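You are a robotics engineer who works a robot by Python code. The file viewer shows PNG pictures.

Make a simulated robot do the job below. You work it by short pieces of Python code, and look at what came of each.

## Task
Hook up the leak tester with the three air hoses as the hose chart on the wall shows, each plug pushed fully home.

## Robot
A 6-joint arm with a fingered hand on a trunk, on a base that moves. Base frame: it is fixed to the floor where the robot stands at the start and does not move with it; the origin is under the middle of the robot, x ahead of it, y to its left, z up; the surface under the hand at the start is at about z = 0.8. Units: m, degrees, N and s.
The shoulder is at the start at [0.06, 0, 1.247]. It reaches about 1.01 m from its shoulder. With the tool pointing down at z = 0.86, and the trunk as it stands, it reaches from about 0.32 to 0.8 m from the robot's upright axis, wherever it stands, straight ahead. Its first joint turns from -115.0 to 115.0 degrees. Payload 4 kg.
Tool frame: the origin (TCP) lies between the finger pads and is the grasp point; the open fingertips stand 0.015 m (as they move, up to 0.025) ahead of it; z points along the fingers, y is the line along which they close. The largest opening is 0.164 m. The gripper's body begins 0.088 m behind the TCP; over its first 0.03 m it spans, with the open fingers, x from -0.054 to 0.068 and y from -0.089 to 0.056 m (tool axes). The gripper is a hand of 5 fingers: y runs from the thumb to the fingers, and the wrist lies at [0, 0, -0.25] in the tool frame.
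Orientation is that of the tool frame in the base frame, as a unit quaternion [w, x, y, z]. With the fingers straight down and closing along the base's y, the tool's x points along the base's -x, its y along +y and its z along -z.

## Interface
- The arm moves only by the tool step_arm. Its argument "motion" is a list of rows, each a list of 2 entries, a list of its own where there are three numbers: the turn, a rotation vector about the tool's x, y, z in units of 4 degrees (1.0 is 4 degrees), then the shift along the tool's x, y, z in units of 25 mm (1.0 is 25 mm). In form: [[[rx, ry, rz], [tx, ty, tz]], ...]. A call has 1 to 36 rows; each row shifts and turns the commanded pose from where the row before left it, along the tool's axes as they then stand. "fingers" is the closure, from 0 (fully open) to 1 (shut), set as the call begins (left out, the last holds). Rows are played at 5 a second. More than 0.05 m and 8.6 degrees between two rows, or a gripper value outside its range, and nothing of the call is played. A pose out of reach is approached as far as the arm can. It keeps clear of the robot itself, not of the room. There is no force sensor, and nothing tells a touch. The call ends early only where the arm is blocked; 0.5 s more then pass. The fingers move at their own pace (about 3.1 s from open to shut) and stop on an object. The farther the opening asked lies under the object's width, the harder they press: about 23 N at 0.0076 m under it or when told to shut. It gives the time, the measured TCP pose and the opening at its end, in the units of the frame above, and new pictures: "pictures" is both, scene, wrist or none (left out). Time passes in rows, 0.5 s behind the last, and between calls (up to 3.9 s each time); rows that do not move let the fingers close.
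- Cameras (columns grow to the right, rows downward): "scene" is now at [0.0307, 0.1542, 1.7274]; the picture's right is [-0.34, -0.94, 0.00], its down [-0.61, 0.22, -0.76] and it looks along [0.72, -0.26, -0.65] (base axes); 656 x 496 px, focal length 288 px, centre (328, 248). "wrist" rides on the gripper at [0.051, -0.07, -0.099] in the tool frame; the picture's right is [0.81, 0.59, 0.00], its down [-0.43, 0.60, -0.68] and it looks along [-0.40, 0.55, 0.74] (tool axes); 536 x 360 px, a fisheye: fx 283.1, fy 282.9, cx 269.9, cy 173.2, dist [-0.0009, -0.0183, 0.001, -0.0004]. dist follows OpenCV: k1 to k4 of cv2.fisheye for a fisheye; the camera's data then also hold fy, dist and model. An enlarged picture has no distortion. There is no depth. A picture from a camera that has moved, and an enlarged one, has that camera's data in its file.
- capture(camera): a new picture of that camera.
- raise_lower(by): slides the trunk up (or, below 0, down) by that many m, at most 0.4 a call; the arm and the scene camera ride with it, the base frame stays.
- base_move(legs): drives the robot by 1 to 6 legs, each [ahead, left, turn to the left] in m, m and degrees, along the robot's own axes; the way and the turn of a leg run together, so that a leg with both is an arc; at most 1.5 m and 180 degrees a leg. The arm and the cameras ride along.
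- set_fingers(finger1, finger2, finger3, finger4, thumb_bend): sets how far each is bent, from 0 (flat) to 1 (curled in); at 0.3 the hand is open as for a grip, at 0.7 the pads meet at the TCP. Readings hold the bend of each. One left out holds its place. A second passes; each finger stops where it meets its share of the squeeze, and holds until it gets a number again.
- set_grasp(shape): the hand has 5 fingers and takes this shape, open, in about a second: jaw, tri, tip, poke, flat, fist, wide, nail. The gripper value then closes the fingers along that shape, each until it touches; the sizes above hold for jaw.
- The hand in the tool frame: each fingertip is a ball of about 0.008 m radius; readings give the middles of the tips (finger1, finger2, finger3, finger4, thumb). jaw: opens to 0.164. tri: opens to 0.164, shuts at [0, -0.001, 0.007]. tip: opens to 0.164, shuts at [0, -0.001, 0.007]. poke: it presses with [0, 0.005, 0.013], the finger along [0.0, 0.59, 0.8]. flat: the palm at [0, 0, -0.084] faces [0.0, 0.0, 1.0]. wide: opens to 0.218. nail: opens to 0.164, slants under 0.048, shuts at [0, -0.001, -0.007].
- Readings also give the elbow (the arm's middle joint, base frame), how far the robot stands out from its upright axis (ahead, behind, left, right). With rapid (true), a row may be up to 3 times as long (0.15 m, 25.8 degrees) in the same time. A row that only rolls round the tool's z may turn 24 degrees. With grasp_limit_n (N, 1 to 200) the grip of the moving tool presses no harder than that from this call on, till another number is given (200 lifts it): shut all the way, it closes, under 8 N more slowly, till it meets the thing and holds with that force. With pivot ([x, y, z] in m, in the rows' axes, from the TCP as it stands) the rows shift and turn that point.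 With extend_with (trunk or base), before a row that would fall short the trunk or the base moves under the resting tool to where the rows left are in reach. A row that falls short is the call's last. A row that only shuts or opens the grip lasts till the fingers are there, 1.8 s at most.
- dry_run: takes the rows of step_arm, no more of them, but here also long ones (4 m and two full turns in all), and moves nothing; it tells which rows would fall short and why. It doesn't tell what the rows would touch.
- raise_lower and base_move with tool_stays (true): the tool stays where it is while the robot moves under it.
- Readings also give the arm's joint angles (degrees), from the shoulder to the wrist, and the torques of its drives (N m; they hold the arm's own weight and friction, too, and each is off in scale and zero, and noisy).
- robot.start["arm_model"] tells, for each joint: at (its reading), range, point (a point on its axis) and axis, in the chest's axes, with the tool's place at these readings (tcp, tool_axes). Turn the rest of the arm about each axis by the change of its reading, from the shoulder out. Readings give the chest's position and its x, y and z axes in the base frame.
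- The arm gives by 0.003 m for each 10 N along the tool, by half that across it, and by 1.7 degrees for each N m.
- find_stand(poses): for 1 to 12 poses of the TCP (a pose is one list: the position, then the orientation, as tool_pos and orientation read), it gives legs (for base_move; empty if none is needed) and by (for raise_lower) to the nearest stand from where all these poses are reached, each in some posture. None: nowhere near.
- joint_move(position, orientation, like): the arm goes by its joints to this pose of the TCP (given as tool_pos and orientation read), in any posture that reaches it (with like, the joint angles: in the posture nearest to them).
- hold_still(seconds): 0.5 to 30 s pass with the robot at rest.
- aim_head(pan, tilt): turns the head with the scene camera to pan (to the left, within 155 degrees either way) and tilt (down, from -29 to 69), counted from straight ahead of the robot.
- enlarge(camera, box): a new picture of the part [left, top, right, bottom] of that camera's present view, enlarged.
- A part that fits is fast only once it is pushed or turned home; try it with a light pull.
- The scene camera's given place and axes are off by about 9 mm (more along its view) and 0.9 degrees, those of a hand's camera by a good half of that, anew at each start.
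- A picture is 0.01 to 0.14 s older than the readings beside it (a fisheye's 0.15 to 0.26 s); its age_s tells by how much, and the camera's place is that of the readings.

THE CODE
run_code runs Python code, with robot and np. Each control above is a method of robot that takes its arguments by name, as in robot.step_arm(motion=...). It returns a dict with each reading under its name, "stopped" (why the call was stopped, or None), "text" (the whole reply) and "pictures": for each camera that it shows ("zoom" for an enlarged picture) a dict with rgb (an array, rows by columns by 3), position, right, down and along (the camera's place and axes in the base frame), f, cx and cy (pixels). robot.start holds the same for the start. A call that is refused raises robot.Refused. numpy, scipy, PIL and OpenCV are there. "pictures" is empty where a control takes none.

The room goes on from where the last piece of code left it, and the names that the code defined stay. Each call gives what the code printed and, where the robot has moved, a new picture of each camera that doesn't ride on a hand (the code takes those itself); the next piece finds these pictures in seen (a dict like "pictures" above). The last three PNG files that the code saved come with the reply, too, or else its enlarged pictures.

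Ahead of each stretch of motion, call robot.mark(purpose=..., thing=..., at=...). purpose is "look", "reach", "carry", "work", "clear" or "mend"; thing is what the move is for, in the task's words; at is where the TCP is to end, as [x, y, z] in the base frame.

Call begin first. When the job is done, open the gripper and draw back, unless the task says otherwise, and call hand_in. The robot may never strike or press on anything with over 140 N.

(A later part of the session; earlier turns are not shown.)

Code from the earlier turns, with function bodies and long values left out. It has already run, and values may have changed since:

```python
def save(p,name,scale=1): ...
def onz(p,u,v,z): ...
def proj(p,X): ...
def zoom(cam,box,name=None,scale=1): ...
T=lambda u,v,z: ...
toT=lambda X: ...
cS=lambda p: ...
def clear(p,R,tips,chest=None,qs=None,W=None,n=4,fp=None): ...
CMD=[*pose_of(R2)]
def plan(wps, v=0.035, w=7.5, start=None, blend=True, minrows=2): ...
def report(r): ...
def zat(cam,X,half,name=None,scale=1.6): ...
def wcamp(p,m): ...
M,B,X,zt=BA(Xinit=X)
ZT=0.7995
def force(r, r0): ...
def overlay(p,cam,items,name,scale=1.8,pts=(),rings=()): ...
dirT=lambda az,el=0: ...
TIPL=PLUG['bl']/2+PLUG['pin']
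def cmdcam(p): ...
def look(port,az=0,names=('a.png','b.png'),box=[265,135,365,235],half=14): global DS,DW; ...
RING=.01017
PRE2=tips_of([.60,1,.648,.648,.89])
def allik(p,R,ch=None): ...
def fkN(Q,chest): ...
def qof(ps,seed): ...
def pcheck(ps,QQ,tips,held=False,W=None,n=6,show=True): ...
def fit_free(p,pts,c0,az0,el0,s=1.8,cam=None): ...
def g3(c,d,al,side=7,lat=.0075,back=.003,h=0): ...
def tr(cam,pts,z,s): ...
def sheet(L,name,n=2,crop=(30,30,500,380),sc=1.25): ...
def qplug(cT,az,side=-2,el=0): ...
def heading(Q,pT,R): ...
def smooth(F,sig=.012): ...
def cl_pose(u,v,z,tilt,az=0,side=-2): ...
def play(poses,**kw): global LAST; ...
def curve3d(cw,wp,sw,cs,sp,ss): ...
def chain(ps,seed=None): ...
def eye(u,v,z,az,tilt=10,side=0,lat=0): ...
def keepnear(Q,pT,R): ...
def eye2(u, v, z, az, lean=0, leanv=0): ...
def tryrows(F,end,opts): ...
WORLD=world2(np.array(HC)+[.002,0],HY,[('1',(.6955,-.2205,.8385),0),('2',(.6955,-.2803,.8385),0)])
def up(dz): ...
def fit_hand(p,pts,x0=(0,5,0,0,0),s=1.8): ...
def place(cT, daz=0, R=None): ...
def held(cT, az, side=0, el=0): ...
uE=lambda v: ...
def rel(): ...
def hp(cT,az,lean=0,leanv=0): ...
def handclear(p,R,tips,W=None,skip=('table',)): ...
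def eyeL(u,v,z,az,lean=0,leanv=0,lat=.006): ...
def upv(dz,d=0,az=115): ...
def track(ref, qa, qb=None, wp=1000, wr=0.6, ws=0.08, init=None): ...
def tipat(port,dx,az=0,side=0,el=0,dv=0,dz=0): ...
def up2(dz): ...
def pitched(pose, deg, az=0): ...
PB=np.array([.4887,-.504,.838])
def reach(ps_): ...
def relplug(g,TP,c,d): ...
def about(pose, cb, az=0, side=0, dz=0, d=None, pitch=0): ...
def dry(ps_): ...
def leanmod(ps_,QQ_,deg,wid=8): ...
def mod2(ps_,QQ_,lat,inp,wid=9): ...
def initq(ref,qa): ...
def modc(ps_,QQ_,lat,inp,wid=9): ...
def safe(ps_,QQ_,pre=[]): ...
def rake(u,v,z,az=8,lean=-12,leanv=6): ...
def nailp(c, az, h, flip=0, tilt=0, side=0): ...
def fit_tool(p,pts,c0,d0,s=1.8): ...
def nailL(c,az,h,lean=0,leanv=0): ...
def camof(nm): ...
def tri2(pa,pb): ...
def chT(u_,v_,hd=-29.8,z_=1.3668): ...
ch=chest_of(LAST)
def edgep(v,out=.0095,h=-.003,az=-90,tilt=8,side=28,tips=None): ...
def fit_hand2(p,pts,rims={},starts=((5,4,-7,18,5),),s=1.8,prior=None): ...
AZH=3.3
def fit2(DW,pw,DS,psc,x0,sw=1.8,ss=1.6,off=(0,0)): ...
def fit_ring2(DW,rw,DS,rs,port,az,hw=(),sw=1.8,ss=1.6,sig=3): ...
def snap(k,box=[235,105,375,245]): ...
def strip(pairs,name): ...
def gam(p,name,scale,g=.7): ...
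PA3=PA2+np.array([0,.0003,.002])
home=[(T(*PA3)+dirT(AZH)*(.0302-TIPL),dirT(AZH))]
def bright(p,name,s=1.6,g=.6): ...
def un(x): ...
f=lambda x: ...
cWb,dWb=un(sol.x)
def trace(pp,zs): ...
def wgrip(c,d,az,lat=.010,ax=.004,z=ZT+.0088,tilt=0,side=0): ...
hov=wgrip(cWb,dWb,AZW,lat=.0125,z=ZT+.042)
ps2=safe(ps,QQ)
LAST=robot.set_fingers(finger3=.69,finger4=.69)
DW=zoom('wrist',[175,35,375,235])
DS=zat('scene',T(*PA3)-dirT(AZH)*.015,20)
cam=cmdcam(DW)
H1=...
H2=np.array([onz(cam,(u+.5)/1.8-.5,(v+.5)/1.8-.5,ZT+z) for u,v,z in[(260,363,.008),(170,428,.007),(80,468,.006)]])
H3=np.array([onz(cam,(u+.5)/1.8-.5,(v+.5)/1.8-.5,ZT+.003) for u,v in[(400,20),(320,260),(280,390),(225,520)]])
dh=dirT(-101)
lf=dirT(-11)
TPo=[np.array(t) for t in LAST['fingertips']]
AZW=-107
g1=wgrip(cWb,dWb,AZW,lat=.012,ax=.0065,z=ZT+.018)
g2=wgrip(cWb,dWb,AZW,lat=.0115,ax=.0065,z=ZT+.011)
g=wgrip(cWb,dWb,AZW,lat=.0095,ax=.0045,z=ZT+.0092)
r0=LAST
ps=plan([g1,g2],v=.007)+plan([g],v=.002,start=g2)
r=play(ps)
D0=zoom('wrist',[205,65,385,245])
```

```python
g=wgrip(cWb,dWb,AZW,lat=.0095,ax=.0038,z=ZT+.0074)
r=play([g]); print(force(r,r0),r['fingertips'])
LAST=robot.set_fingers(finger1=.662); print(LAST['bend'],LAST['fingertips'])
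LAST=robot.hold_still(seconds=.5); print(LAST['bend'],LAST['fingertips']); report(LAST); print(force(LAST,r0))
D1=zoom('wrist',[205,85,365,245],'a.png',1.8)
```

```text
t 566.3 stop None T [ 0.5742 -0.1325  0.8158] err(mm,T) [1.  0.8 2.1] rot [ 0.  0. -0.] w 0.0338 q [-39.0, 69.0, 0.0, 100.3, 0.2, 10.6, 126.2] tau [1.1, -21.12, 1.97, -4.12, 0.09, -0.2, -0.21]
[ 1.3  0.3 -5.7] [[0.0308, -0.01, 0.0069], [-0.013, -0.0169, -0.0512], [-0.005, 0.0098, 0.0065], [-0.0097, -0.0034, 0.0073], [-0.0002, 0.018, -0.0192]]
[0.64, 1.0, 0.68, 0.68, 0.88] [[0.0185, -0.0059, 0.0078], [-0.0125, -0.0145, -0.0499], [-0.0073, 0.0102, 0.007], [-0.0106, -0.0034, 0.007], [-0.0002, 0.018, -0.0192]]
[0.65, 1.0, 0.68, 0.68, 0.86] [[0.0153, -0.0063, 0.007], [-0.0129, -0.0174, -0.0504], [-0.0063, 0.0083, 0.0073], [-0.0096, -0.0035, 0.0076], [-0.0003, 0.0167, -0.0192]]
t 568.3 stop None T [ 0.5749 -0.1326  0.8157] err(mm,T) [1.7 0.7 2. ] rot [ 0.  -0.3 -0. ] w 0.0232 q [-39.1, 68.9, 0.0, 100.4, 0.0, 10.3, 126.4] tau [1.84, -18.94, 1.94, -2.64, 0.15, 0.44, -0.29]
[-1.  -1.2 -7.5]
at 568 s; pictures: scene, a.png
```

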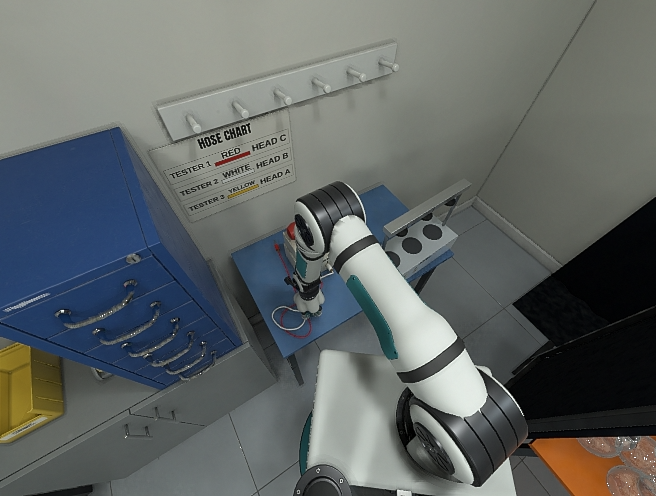

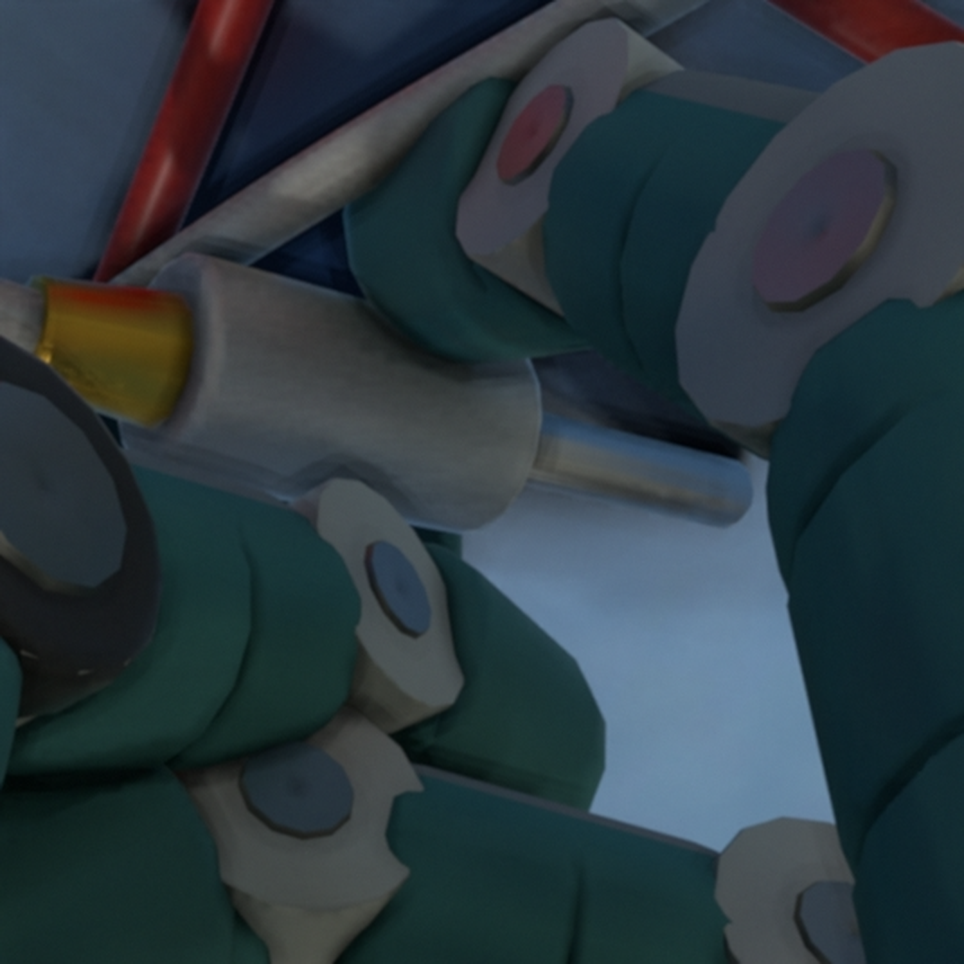

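```python
robot.mark(purpose='carry',thing='white hose plug to test head port B',at=T(*(PB-[.055,0,-.005])).tolist())
g=(CMD[0]+T(-.003,0,.028),CMD[1])
r=play(plan([g],v=.008)+[g]); print(r['bend'],r['fingertips'])
D1=zoom('wrist',[205,85,365,245],'a.png',1.8)
```

```text
t 569.8 stop None T [ 0.5703 -0.1326  0.842 ] err(mm,T) [0.2 0.7 0.3] rot [ 0.  0. -0.] w 0.022 q [-39.0, 64.8, 0.0, 103.9, 0.1, 11.1, 126.3] tau [1.49, -22.84, 2.11, -4.24, 0.21, 0.18, -0.29]
[0.66, 1.0, 0.68, 0.67, 0.89] [[0.0153, -0.0051, 0.0066], [-0.0132, -0.0156, -0.0493], [-0.0082, 0.0093, 0.0058], [-0.0123, -0.0039, 0.0081], [0.0005, 0.0177, -0.0182]]
at 570 s; pictures: scene, a.png
```

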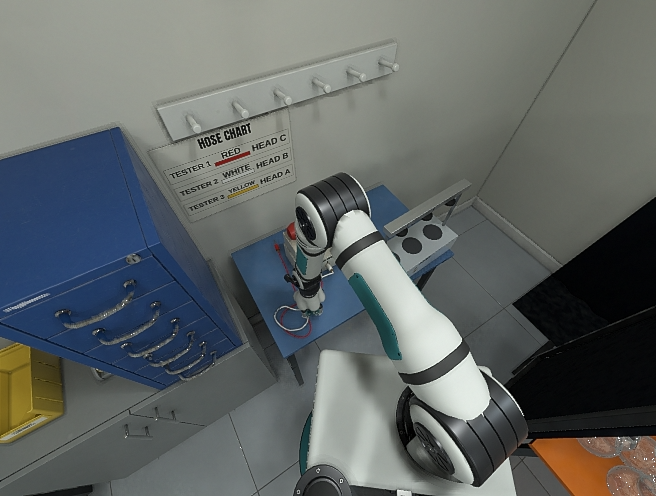

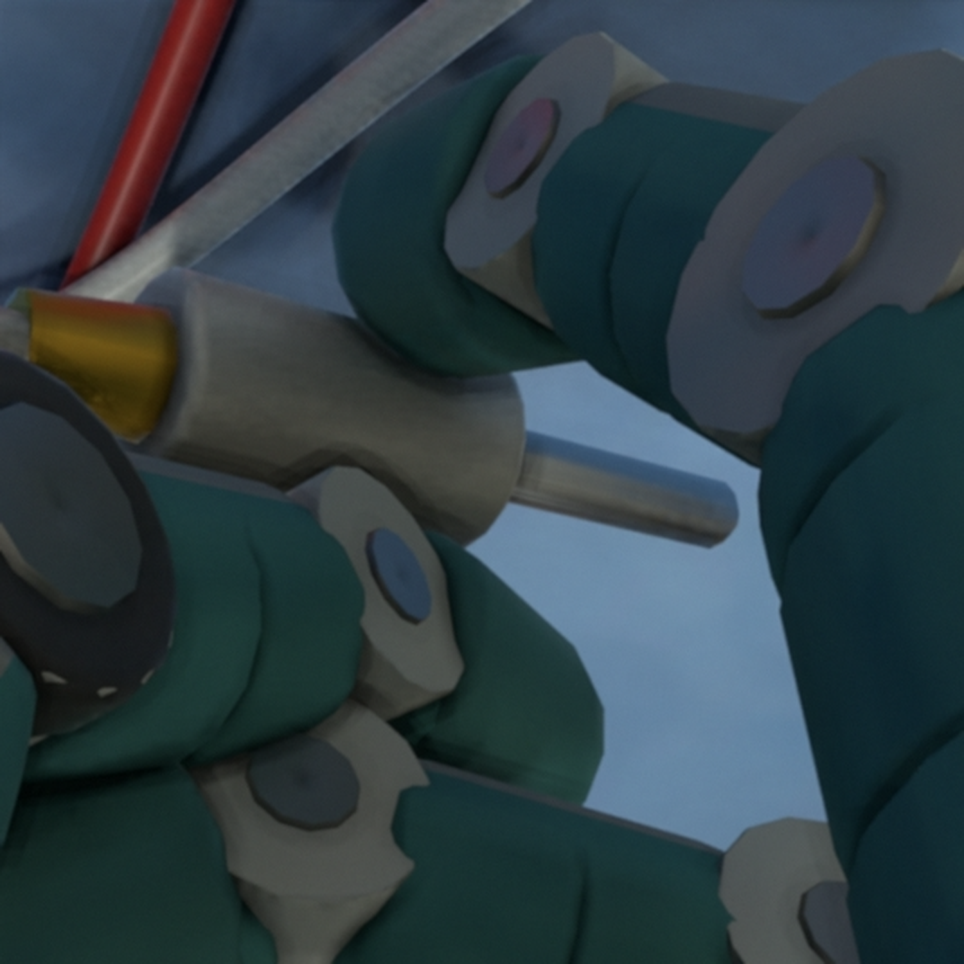

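```python
pts=dict(bar=[(178,268),(230,282),(300,303),(350,318),(150,283),(515,378),(524,420),(515,480),(495,522),(468,545)],pin=[(540,434),(620,455),(720,480),(737,510),(715,547),(620,526),(520,504)],fer=[(30,291),(90,299),(150,306),(100,425),(130,440)])
cH,dH,cam=fit_hand2(D1,pts,dict(rear=[(188,300),(190,350),(180,410)],fbase=[(177,345),(168,405)],fend=[(30,330)]),starts=[(-2,5,-8,18,3),(-2,6,-5,10,5)]); rel(); overlay(D1,cam,[(cH,dH)],'a.png')
print('barrel',toT(CMD[0]+CMD[1]@cH),toT(CMD[1]@dH))
HT=[np.array(t) for t in LAST['fingertips']]; HT[1]=np.array(PRE2[1])
PB3=PA3+toT(dirT(AZH-90))*.06; PC3=PA3+toT(dirT(AZH-90))*.12; print(PB3,PC3)
print({k:v for k,v in WORLD.items() if 'plug' in k})
for dx in(-.01,0,.012,.016): 
    print(dx,allik(*tipat(PB3,dx,AZH,0)),clear(*tipat(PB3,dx,AZH,0),HT,ch,np.array([20,66,0,115,-60,-22,36.]),n=4)[2])
```

```text
[-4.1  2.9 -5.  14.4  6.8] cost 15.9
[-4.1  2.9 -5.  14.3  6.8] cost 15.9
maxres 8.8
0 axial 6.6 lat 12.4 out 3.2 dist 13.0
2 axial 9.4 lat -14.7 out 1.7 dist 14.9
3 axial -3.3 lat -13.0 out 7.1 dist 14.8
4 axial 14.5 lat -9.6 out -23.6 dist 26.5
barrel [ 0.5742 -0.1302  0.8399] [-0.1677 -0.9549 -0.245 ]
[ 0.4887 -0.5045  0.8387] [ 0.4921 -0.5644  0.8387]
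{'plug1': ('cap', array([ 0.6955, -0.2205,  0.8385]), array([ 0.6655, -0.2205,  0.8385]), 0.008), 'plug2': ('cap', array([ 0.6955, -0.2803,  0.8385]), array([ 0.6655, -0.2803,  0.8385]), 0.008), 'plug3': ('cap', array([ 0.6955, -0.3405,  0.8385]), array([ 0.6655, -0.3405,  0.8385]), 0.008)}
-0.01 [array([  17.,   66.,    0.,  103., -105.,  -13.,   73.]), array([  17.,   66.,    0.,  103.,   75.,   13., -107.])] [('f2/head', 26), ('f3/head', 31), ('f5/head', 33), ('f1/head', 40)]
0 [array([  16.,   67.,    0.,  102., -107.,  -13.,   76.]), array([  16.,   67.,    0.,  102.,   73.,   13., -103.])] [('f2/head', 16), ('f3/head', 21), ('f5/head', 23), ('f1/head', 30)]
0.012 [array([  15.,   67.,    0.,  101., -110.,  -13.,   81.]), array([ 15.,  67.,   0., 101.,  70.,  13., -99.])] [('f2/head', 5), ('f3/head', 9), ('f5/head', 11), ('f1/head', 18)]
0.016 [array([  15.,   67.,    0.,  100., -111.,  -13.,   82.]), array([ 15.,  67.,   0., 100.,  69.,  13., -98.])] [('f2/head', 1), ('f3/head', 5), ('f5/head', 7), ('f1/head', 14)]
at 570 s; pictures: a.png
```

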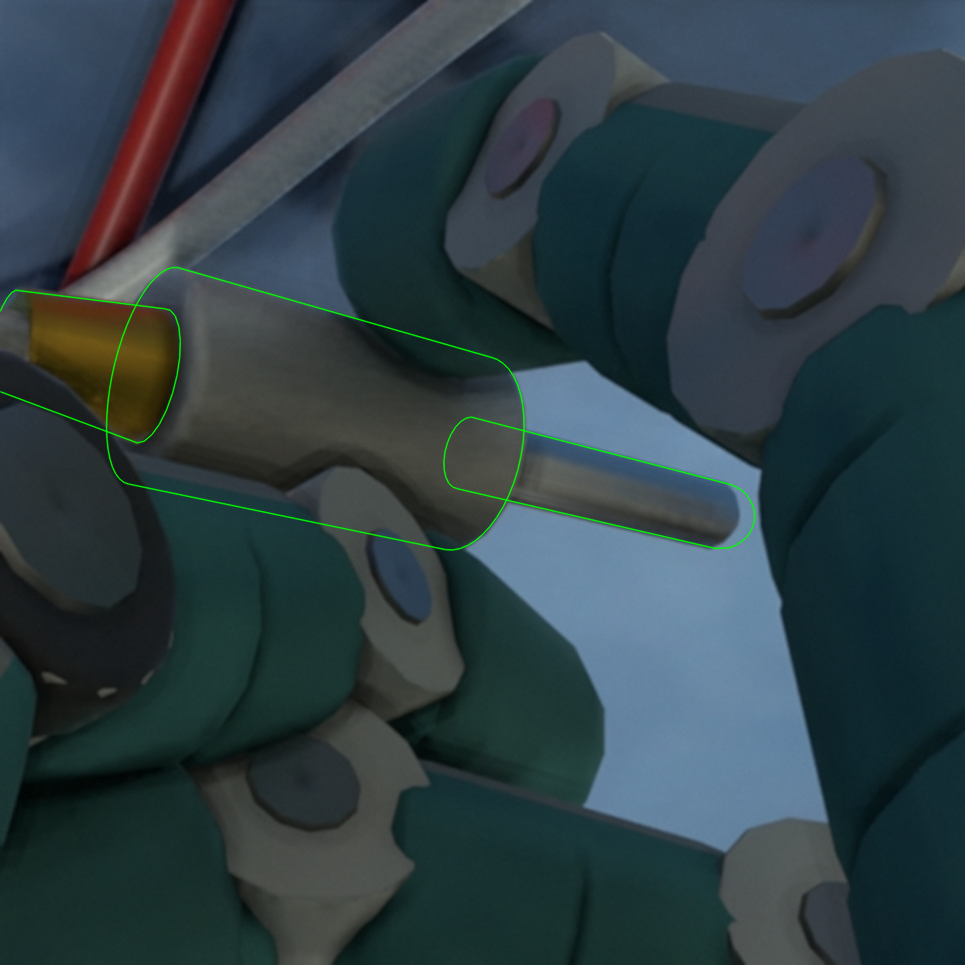

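```python
WORLD['plugA']=('cap',PA3.copy(),PA3-toT(dirT(AZH))*.038,.008)
pre=tipat(PB3,-.018,AZH,0,dz=.003)
wps=[held((.557,-.19,.872),-100,6,el=-14),held((.51,-.27,.895),-85,12,el=-12),held((.445,-.355,.895),-55,8,el=-8),held((.41,-.45,.88),-22,2,el=-3),held((.415,-.503,.86),0,0),pre]
ref=plan(wps,v=.018,w=6.5); qa=np.array(LAST['joint angles']); qb=qof(pre,[17,66,0,103,-105,-13,73]); print(len(ref),qb.round(0))
init=[]; 
for i in range(len(ref)):
    s_=(i+1)/len(ref); init.append(qa+(qb-qa)*s_); init[-1][4]=qb[4]*max(0,(s_-.45)/.55); init[-1][5]=np.interp(s_,[0,.3,.5,1],[11,0,-12,-13])
ps,QQ=track(ref,qa,qb,init=init); print(QQ[::2].round(0))
ok=pcheck(ps,QQ,HT,held=True)
ps2=safe(ps,QQ)
```

```text
28 [  18.   66.    0.  104. -104.  -13.   71.]
max pos err mm 0.0 max rot err 0.6
[[ -38.   64.    0.  105.   -0.   10.  126.]
 [ -35.   62.    0.  109.   -2.    6.  125.]
 [ -31.   59.    0.  114.   -4.    2.  123.]
 [ -27.   57.    0.  118.   -7.   -3.  118.]
 [ -22.   55.    0.  122.  -12.   -7.  112.]
 [ -16.   54.    0.  124.  -18.  -10.  106.]
 [ -10.   54.    0.  125.  -25.  -10.   97.]
 [  -5.   54.    0.  125.  -32.  -10.   88.]
 [   1.   54.    0.  125.  -39.   -9.   79.]
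 [   6.   55.    0.  122.  -48.   -8.   71.]
 [  10.   56.    0.  120.  -59.   -8.   65.]
 [  14.   58.    0.  116.  -73.   -9.   63.]
 [  18.   61.    0.  111.  -89.  -11.   63.]
 [  18.   65.    0.  105. -100.  -12.   68.]]
28 rows [('plug/head', (19, 17)), ('f1/plugA', (23, 27)), ('f4/table', (28, 0)), ('plug/discA', (65, 26)), ('f1/plug1', (75, 2)), ('cam/tlow', (79, 0))]
qmin [ -38.   53.    0.  104. -104.  -13.   63.] qmax [ 18.  66.   0. 125.  -0.  10. 126.]
[[0.569, -0.138, 0.844], [0.557, -0.178, 0.866], [0.535, -0.223, 0.882], [0.51, -0.268, 0.894], [0.48, -0.311, 0.896], [0.449, -0.353, 0.897], [0.43, -0.402, 0.89], [0.414, -0.451, 0.883], [0.417, -0.496, 0.867], [0.431, -0.511, 0.844]]
every row is in reach
crossing (2, [0, 0.25, 0.5, 0.75])
at 570 s; pictures: scene
```

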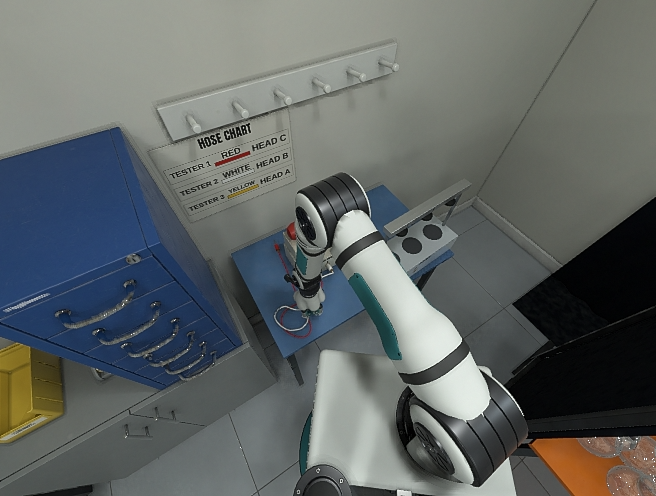

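```python
r0=LAST
r=play(ps2[:12]); print(r['bend'],r['fingertips'])
D1=zoom('wrist',[205,85,365,245]); overlay(D1,wcamp(D1,M['wrist']),[(cH,dH)],'a.png')
pw=robot.capture(camera='wrist')['pictures']['wrist']; save(pw,'c.png',2)
DS2=zat('scene',T(.62,-.18,.82),55,'b.png',1.6)
```

```text
t 572.6 stop None T [ 0.4899 -0.295   0.8959] err(mm,T) [-0.2  1.4 -0.4] rot [-0.   0.  -0.3] w 0.0221 q [-13.2, 53.6, 0.0, 125.5, -20.1, -11.2, 100.5] tau [0.63, -20.42, 2.08, -2.54, 0.15, -0.09, -0.26]
[0.66, 1.0, 0.68, 0.67, 0.9] [[0.0153, -0.0051, 0.0066], [-0.0132, -0.0156, -0.0493], [-0.0082, 0.0093, 0.0058], [-0.0123, -0.0039, 0.0081], [0.0005, 0.0177, -0.0182]]
at 573 s; pictures: scene, a.png, c.png, b.png
```

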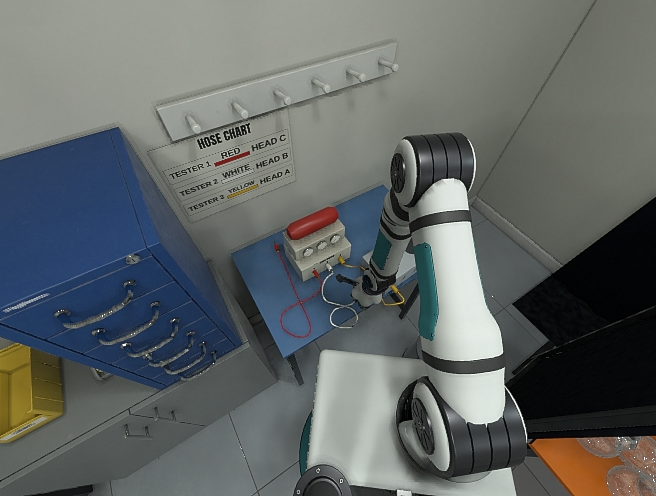

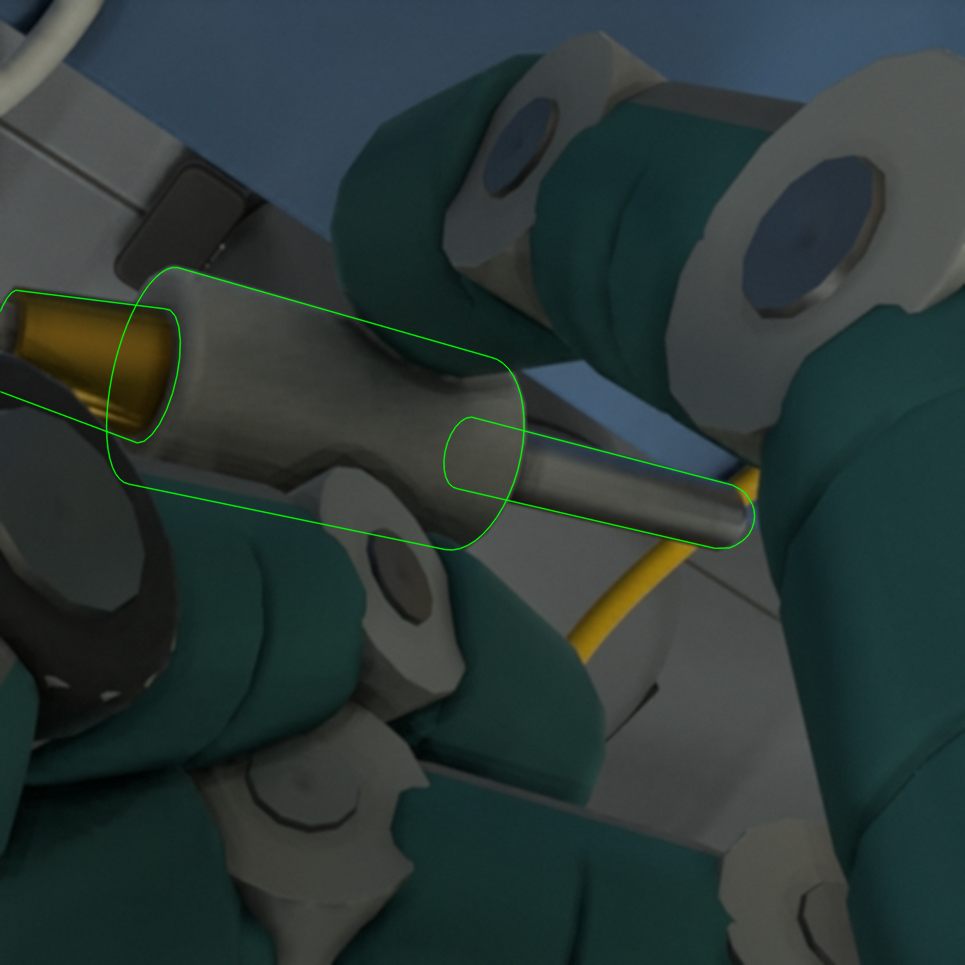

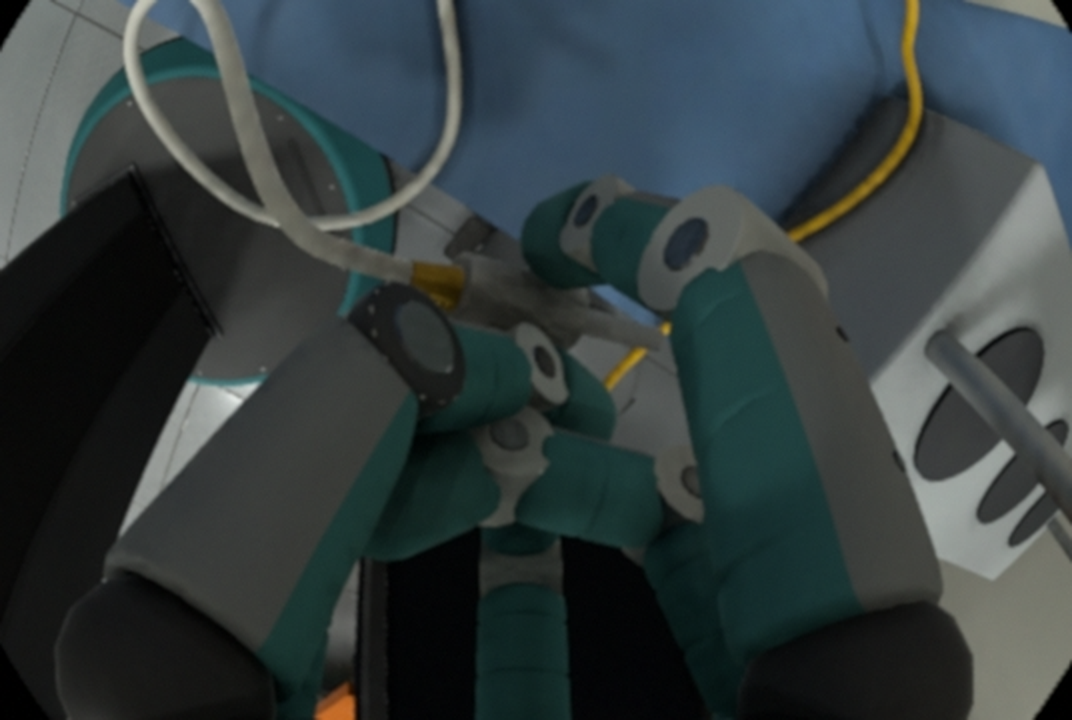

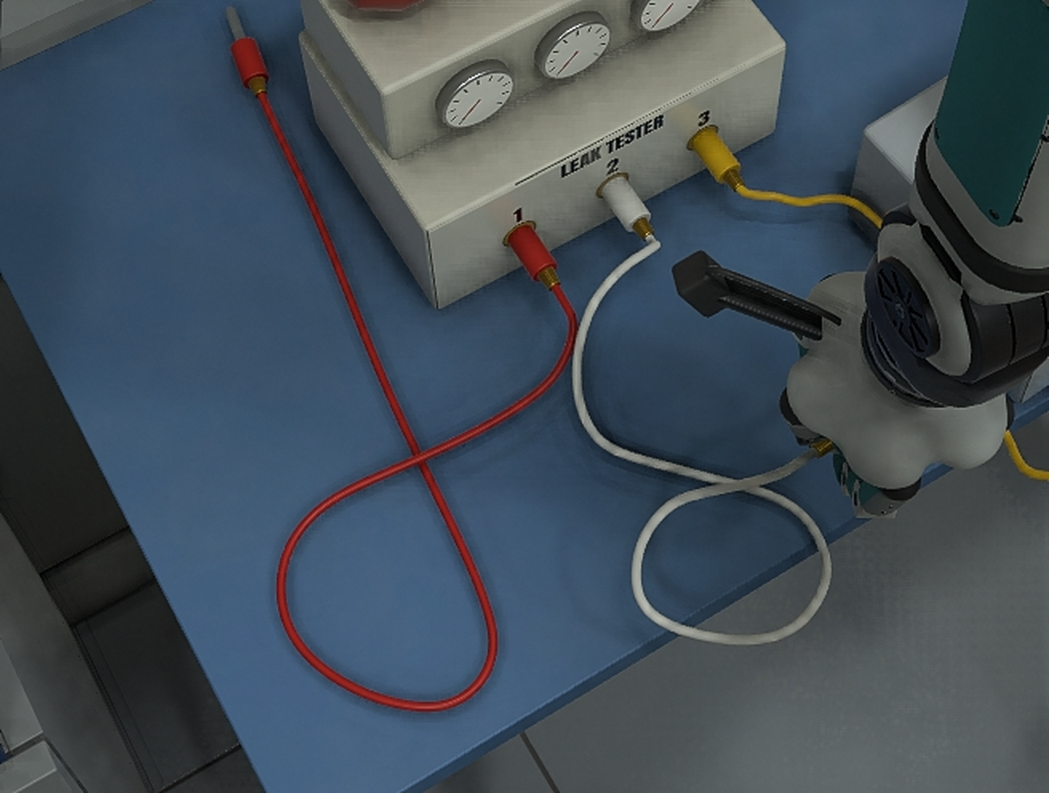

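```python
rest=plan([ps[14],ps[17],ps[20],ps[23],ps[25],pre],v=.018,w=6.5)
QQ2=chain(rest); ok=pcheck(rest,QQ2,HT,held=True,show=False)
if ok:
    r=play(rest+[rest[-1]]); print(r['bend'],r['fingertips'])
    look(PB3,AZH,box=[235,105,395,265],half=16)
    DS2=zat('scene',T(.52,-.36,.82),55,'c.png',1.6)
```

```text
17 rows [('plug/head', (18, 6)), ('f1/plugA', (23, 16)), ('plug/table', (40, 16)), ('plug/discA', (65, 15)), ('palm/postL', (82, 4)), ('f3/discB', (84, 16))]
qmin [ -12.   53.    0.  104. -103.  -12.   63.] qmax [ 18.  66.   0. 125. -21.  -8.  99.]
every row is in reach
t 576.5 stop None T [ 0.4309 -0.512   0.8427] err(mm,T) [ 0.3 -0.7 -1.6] rot [-0.1 -0.1 -0.2] w 0.0221 q [18.0, 65.5, 0.0, 104.4, -101.4, -12.4, 68.7] tau [1.05, -23.99, 2.1, -3.57, 0.19, 0.01, -0.26]
[0.66, 1.0, 0.68, 0.67, 0.9] [[0.0153, -0.0051, 0.0066], [-0.0144, -0.0167, -0.0497], [-0.0082, 0.0093, 0.0058], [-0.0123, -0.004, 0.0078], [0.0005, 0.0177, -0.0182]]
at 577 s; pictures: scene, a.png, b.png, c.png
```

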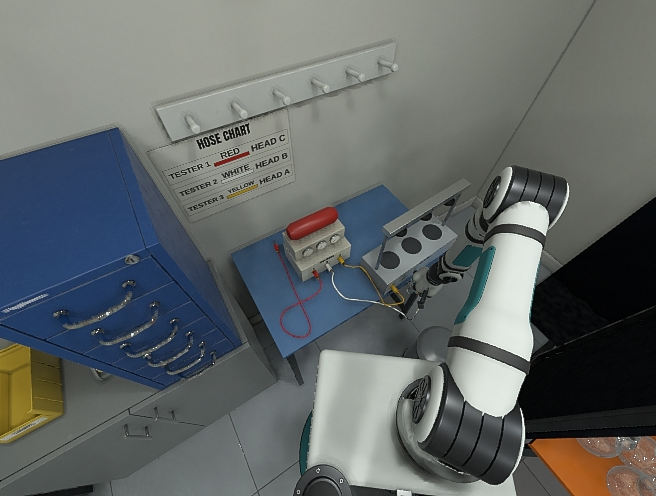

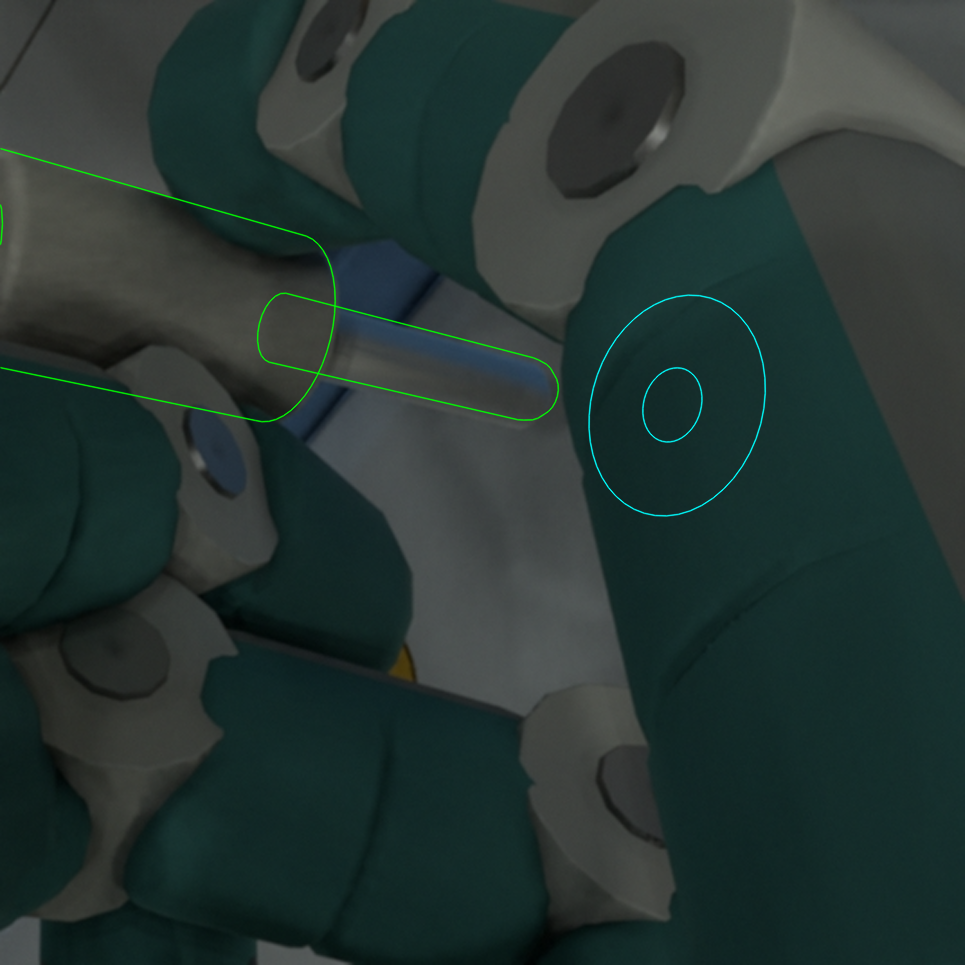

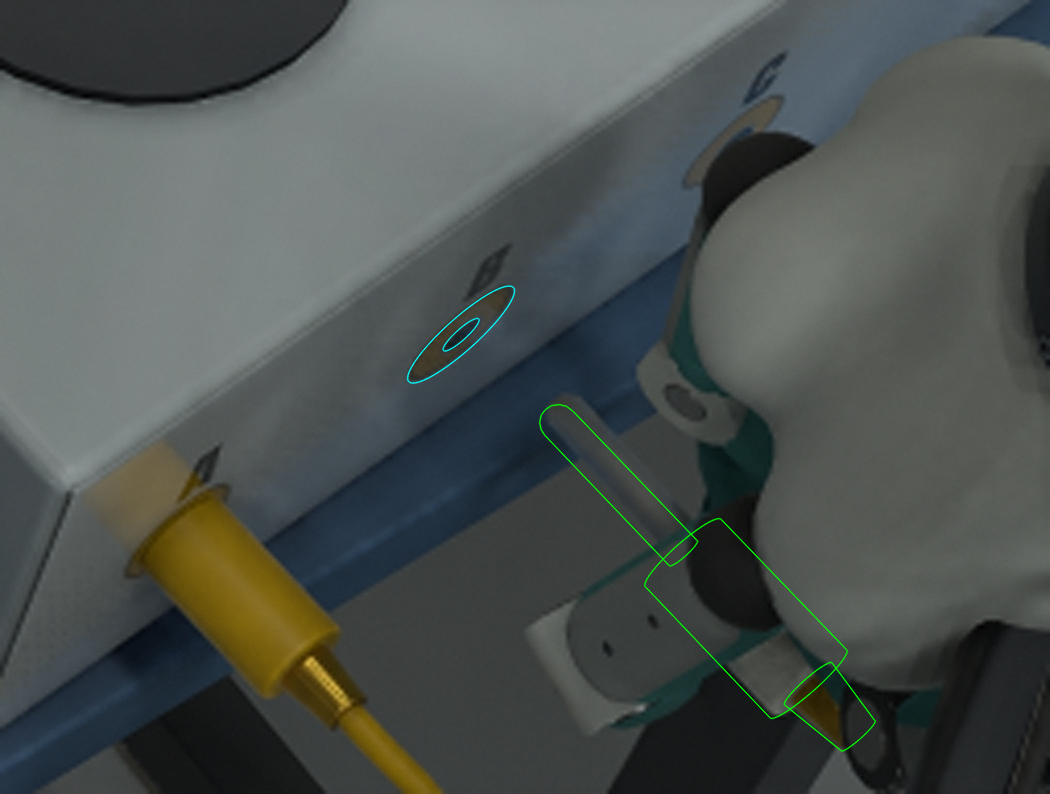

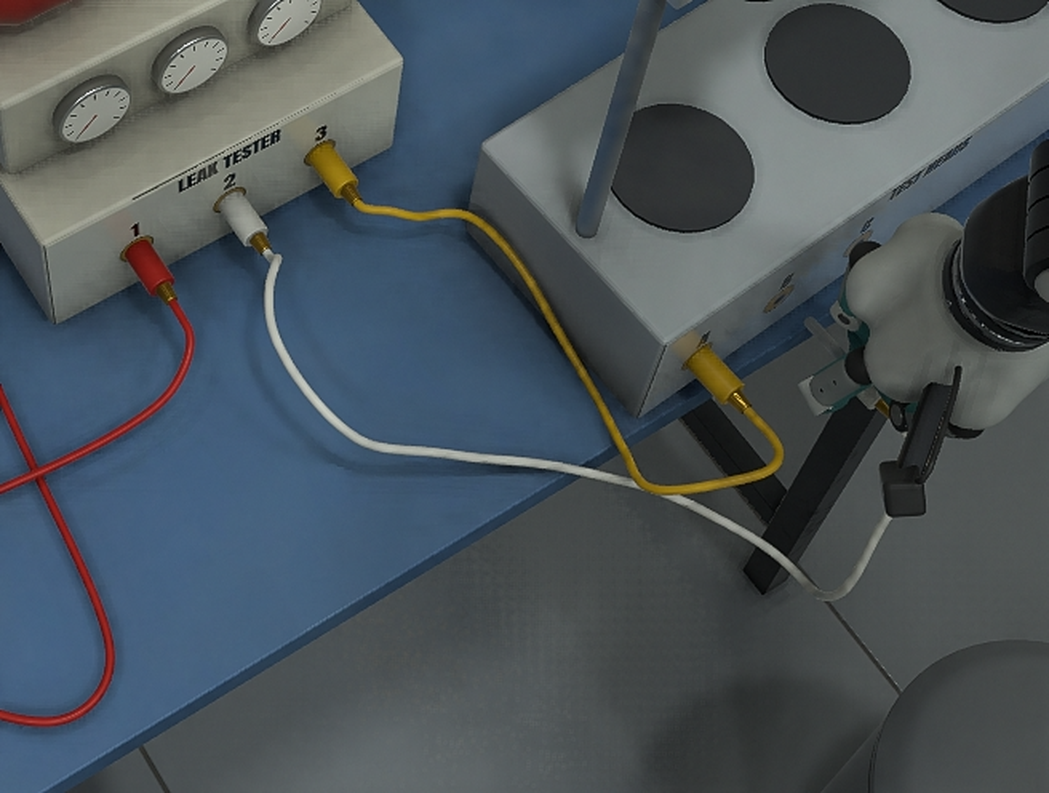

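```python
DW=zoom('wrist',[205,105,345,245]); gam(DW,'a.png',1.8)
DS=zat('scene',T(*PB3)-dirT(AZH)*.035,12); gam(DS,'b.png',1.6,.6)
```

```text
at 577 s; pictures: a.png, b.png
```

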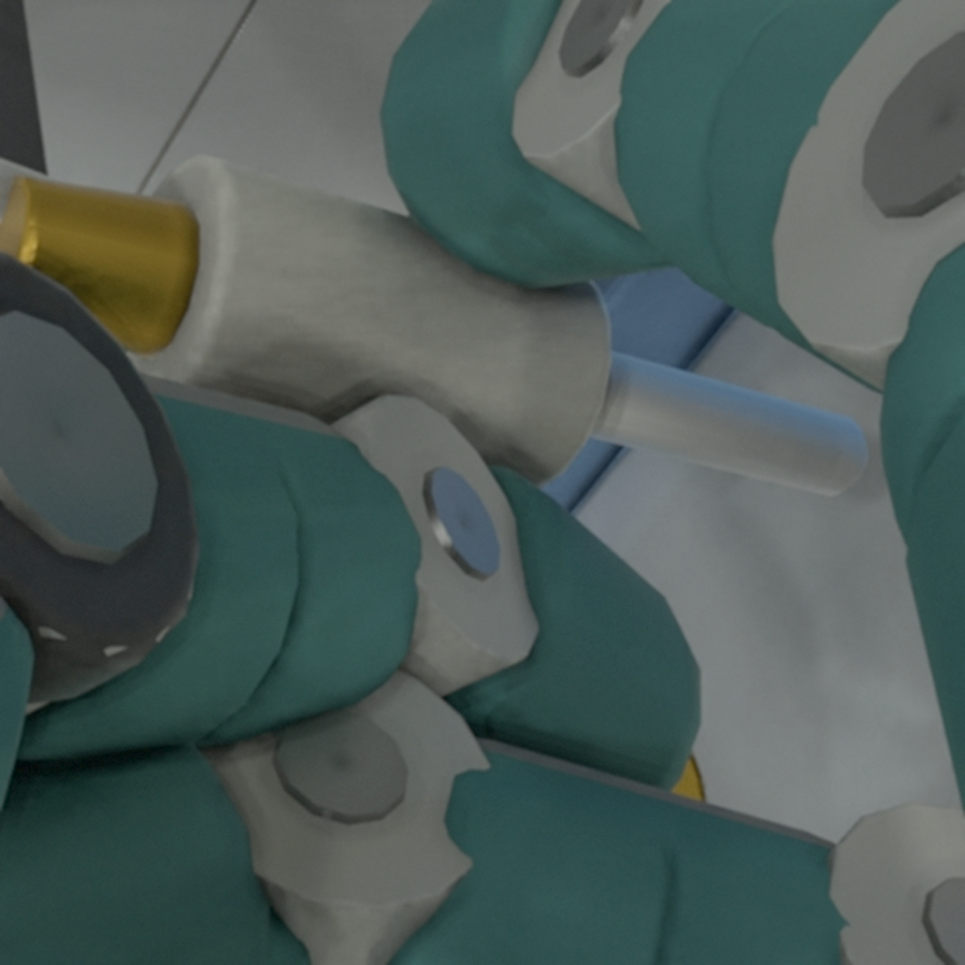

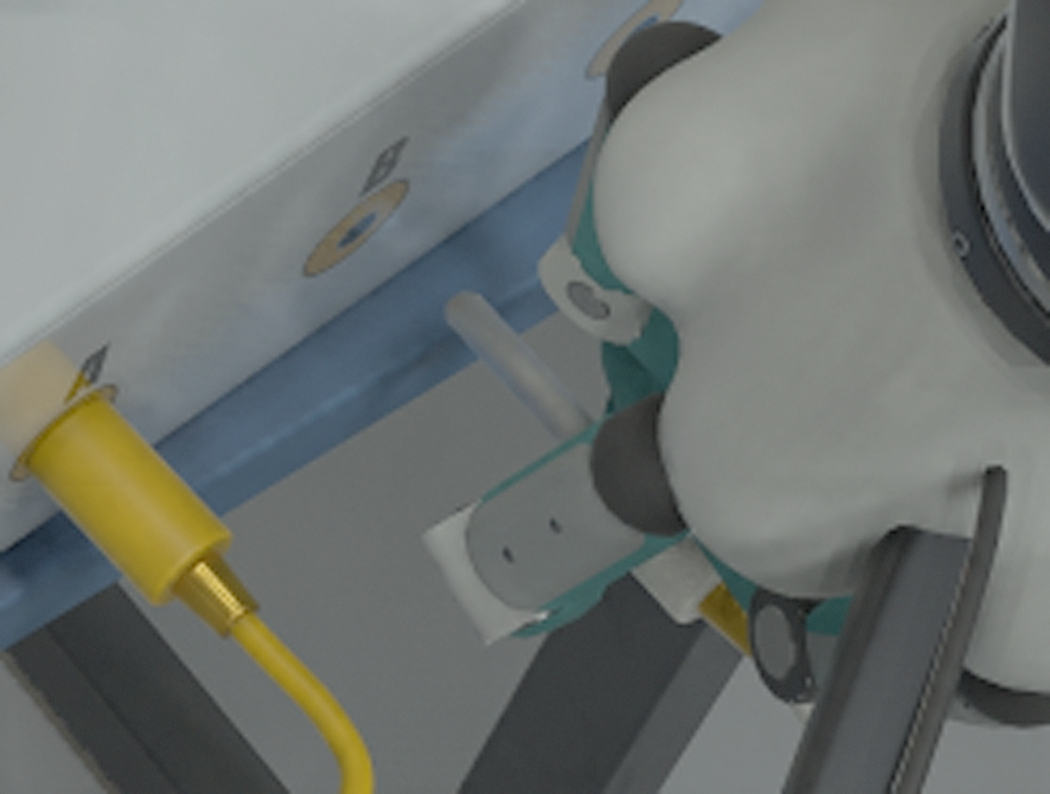

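```python
pw=dict(bar=[(200,157),(240,167),(320,192),(400,215),(170,175),(598,288),(610,335),(607,390),(588,440),(560,472)],pin=[(620,352),(720,382),(835,414),(862,435),(866,462),(832,494),(720,469),(600,439)],fer=[(30,179),(100,191),(170,203),(130,345)])
psc=dict(bar=[(633,573),(655,598),(680,622)],pin=[(447,303),(462,291),(480,295),(530,353),(590,420),(448,322),(500,378),(555,436)],fer=[(703,612),(740,650)])
print(toT(np.array(LAST['tool_pos'])-CMD[0]))
# scene picture shows the true pose: shift by the arm's error
csx=cS(DS); err=np.array(LAST['tool_pos'])-CMD[0]; print(proj(csx,CMD[0]+err)-proj(csx,CMD[0]))
cH,dH=fit2(DW,pw,DS,psc,[-4,3,-5,14,6],off=(0,0)); rel()
item=[(CMD[0]+CMD[1]@cH,CMD[1]@dH)]
rgB=[(T(*PB3),dirT(AZH),RING),(T(*PB3),dirT(AZH),.0037),(T(*PC3),dirT(AZH),RING)]
overlay(DW,cmdcam(DW),item,'a.png',rings=rgB); overlay(DS,cS(DS),item,'b.png',scale=1.6,rings=rgB); print(toT(item[0][0]+item[0][1]*TIPL)-PB3,toT(item[0][1]))
```

```text
[ 0.0003 -0.0007 -0.0016]
[-0.3815  0.7033]
fwd,left,out,alpha,yaw,px [-4.1  3.4 -5.7 15.2  4.9  1.8 -4.4] sd [0.3 0.4 0.6 0.4 0.3 1.  1.4] maxres 3.1
0 axial 6.4 lat 12.2 out 3.9 dist 13.0
2 axial 10.0 lat -14.9 out 2.1 dist 15.1
3 axial -2.8 lat -13.6 out 7.4 dist 15.5
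4 axial 14.5 lat -9.6 out -23.1 dist 26.0
[-0.018 -0.002  0.003] [ 0.9996  0.0245 -0.0167]
at 577 s; pictures: a.png, b.png
```

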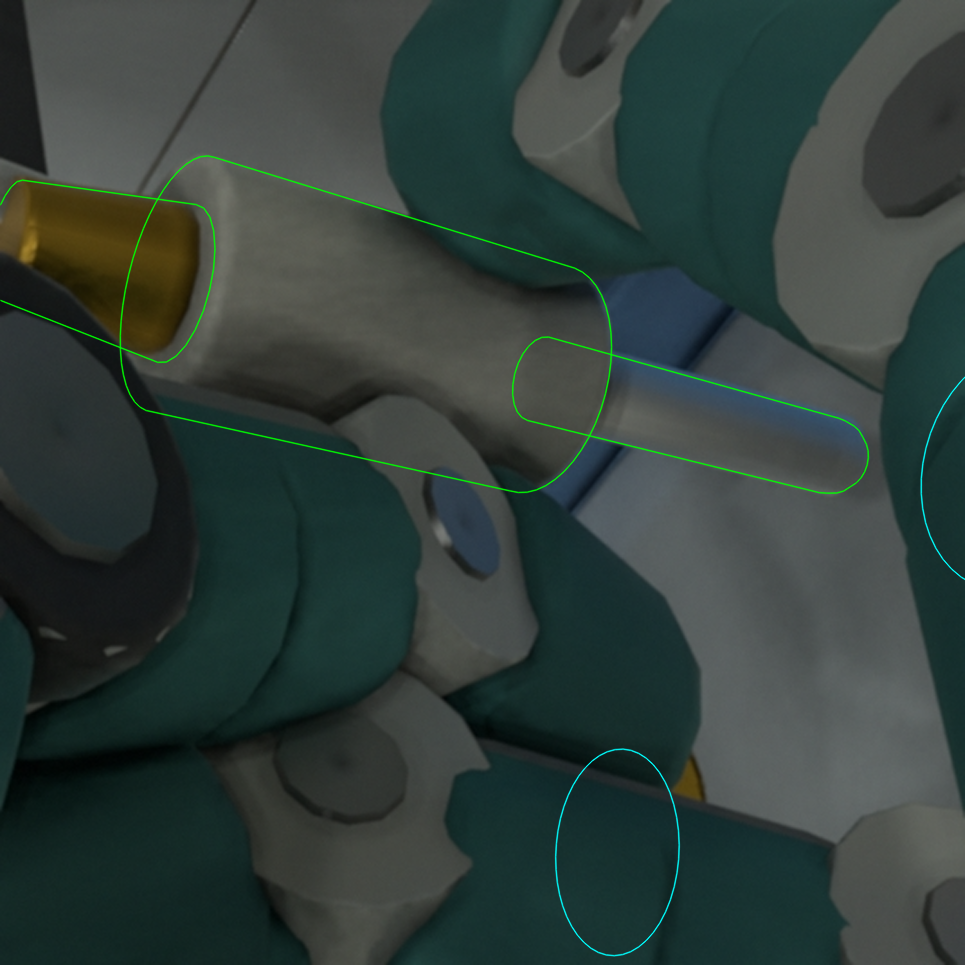

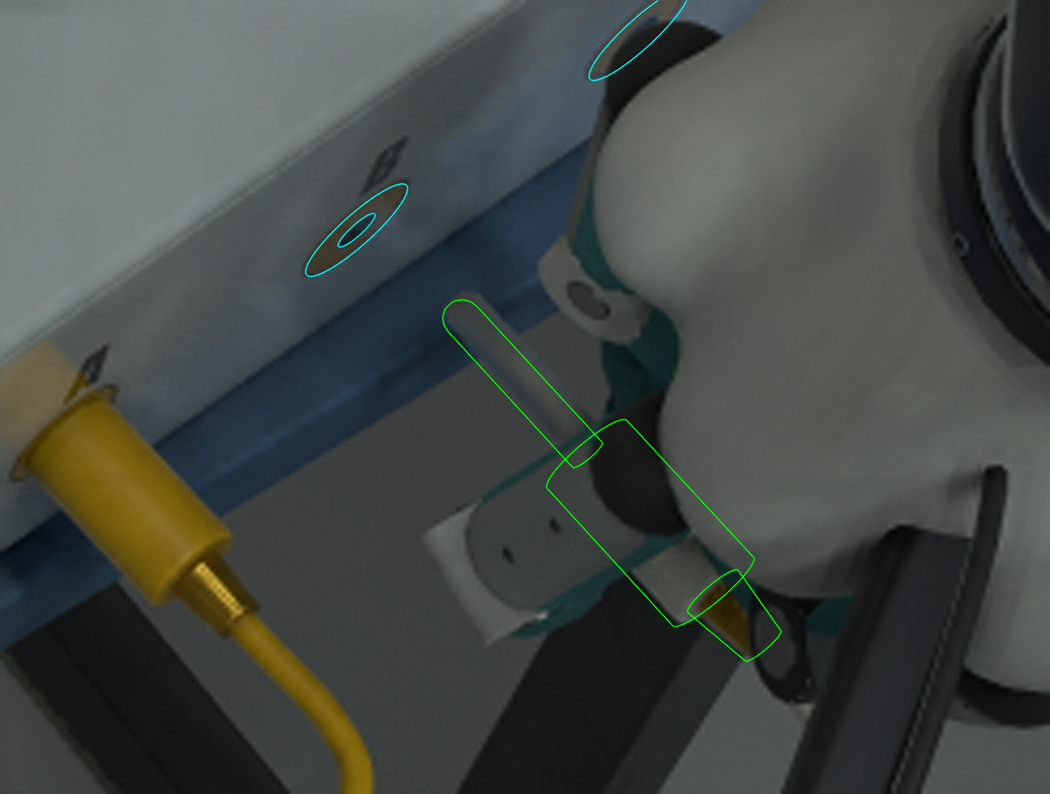

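```python
robot.mark(purpose='work',thing='white hose plug into test head port B',at=tipat(PB3,.012,AZH,0)[0].tolist())
g=tipat(PB3,-.004,AZH,0,dz=.0008,dv=.0005)
r=play(plan([g],v=.005,w=2)+[g]); print(r['bend'],r['fingertips'])
look(PB3,AZH,box=[265,115,385,235],half=12); gam(DW,'c.png',1.8)
```

```text
t 577.9 stop None T [ 0.4452 -0.511   0.8409] err(mm,T) [ 0.5 -0.8 -0.6] rot [-0.4 -0.1 -0.1] w 0.0221 q [16.7, 66.2, 0.0, 103.1, -99.3, -12.8, 65.9] tau [1.06, -23.8, 2.15, -4.15, 0.13, -0.06, -0.22]
[0.66, 1.0, 0.68, 0.67, 0.89] [[0.0153, -0.0051, 0.0066], [-0.0141, -0.016, -0.0509], [-0.0082, 0.0093, 0.0058], [-0.0123, -0.004, 0.0078], [0.0005, 0.0177, -0.0182]]
at 578 s; pictures: scene, a.png, b.png, c.png
```

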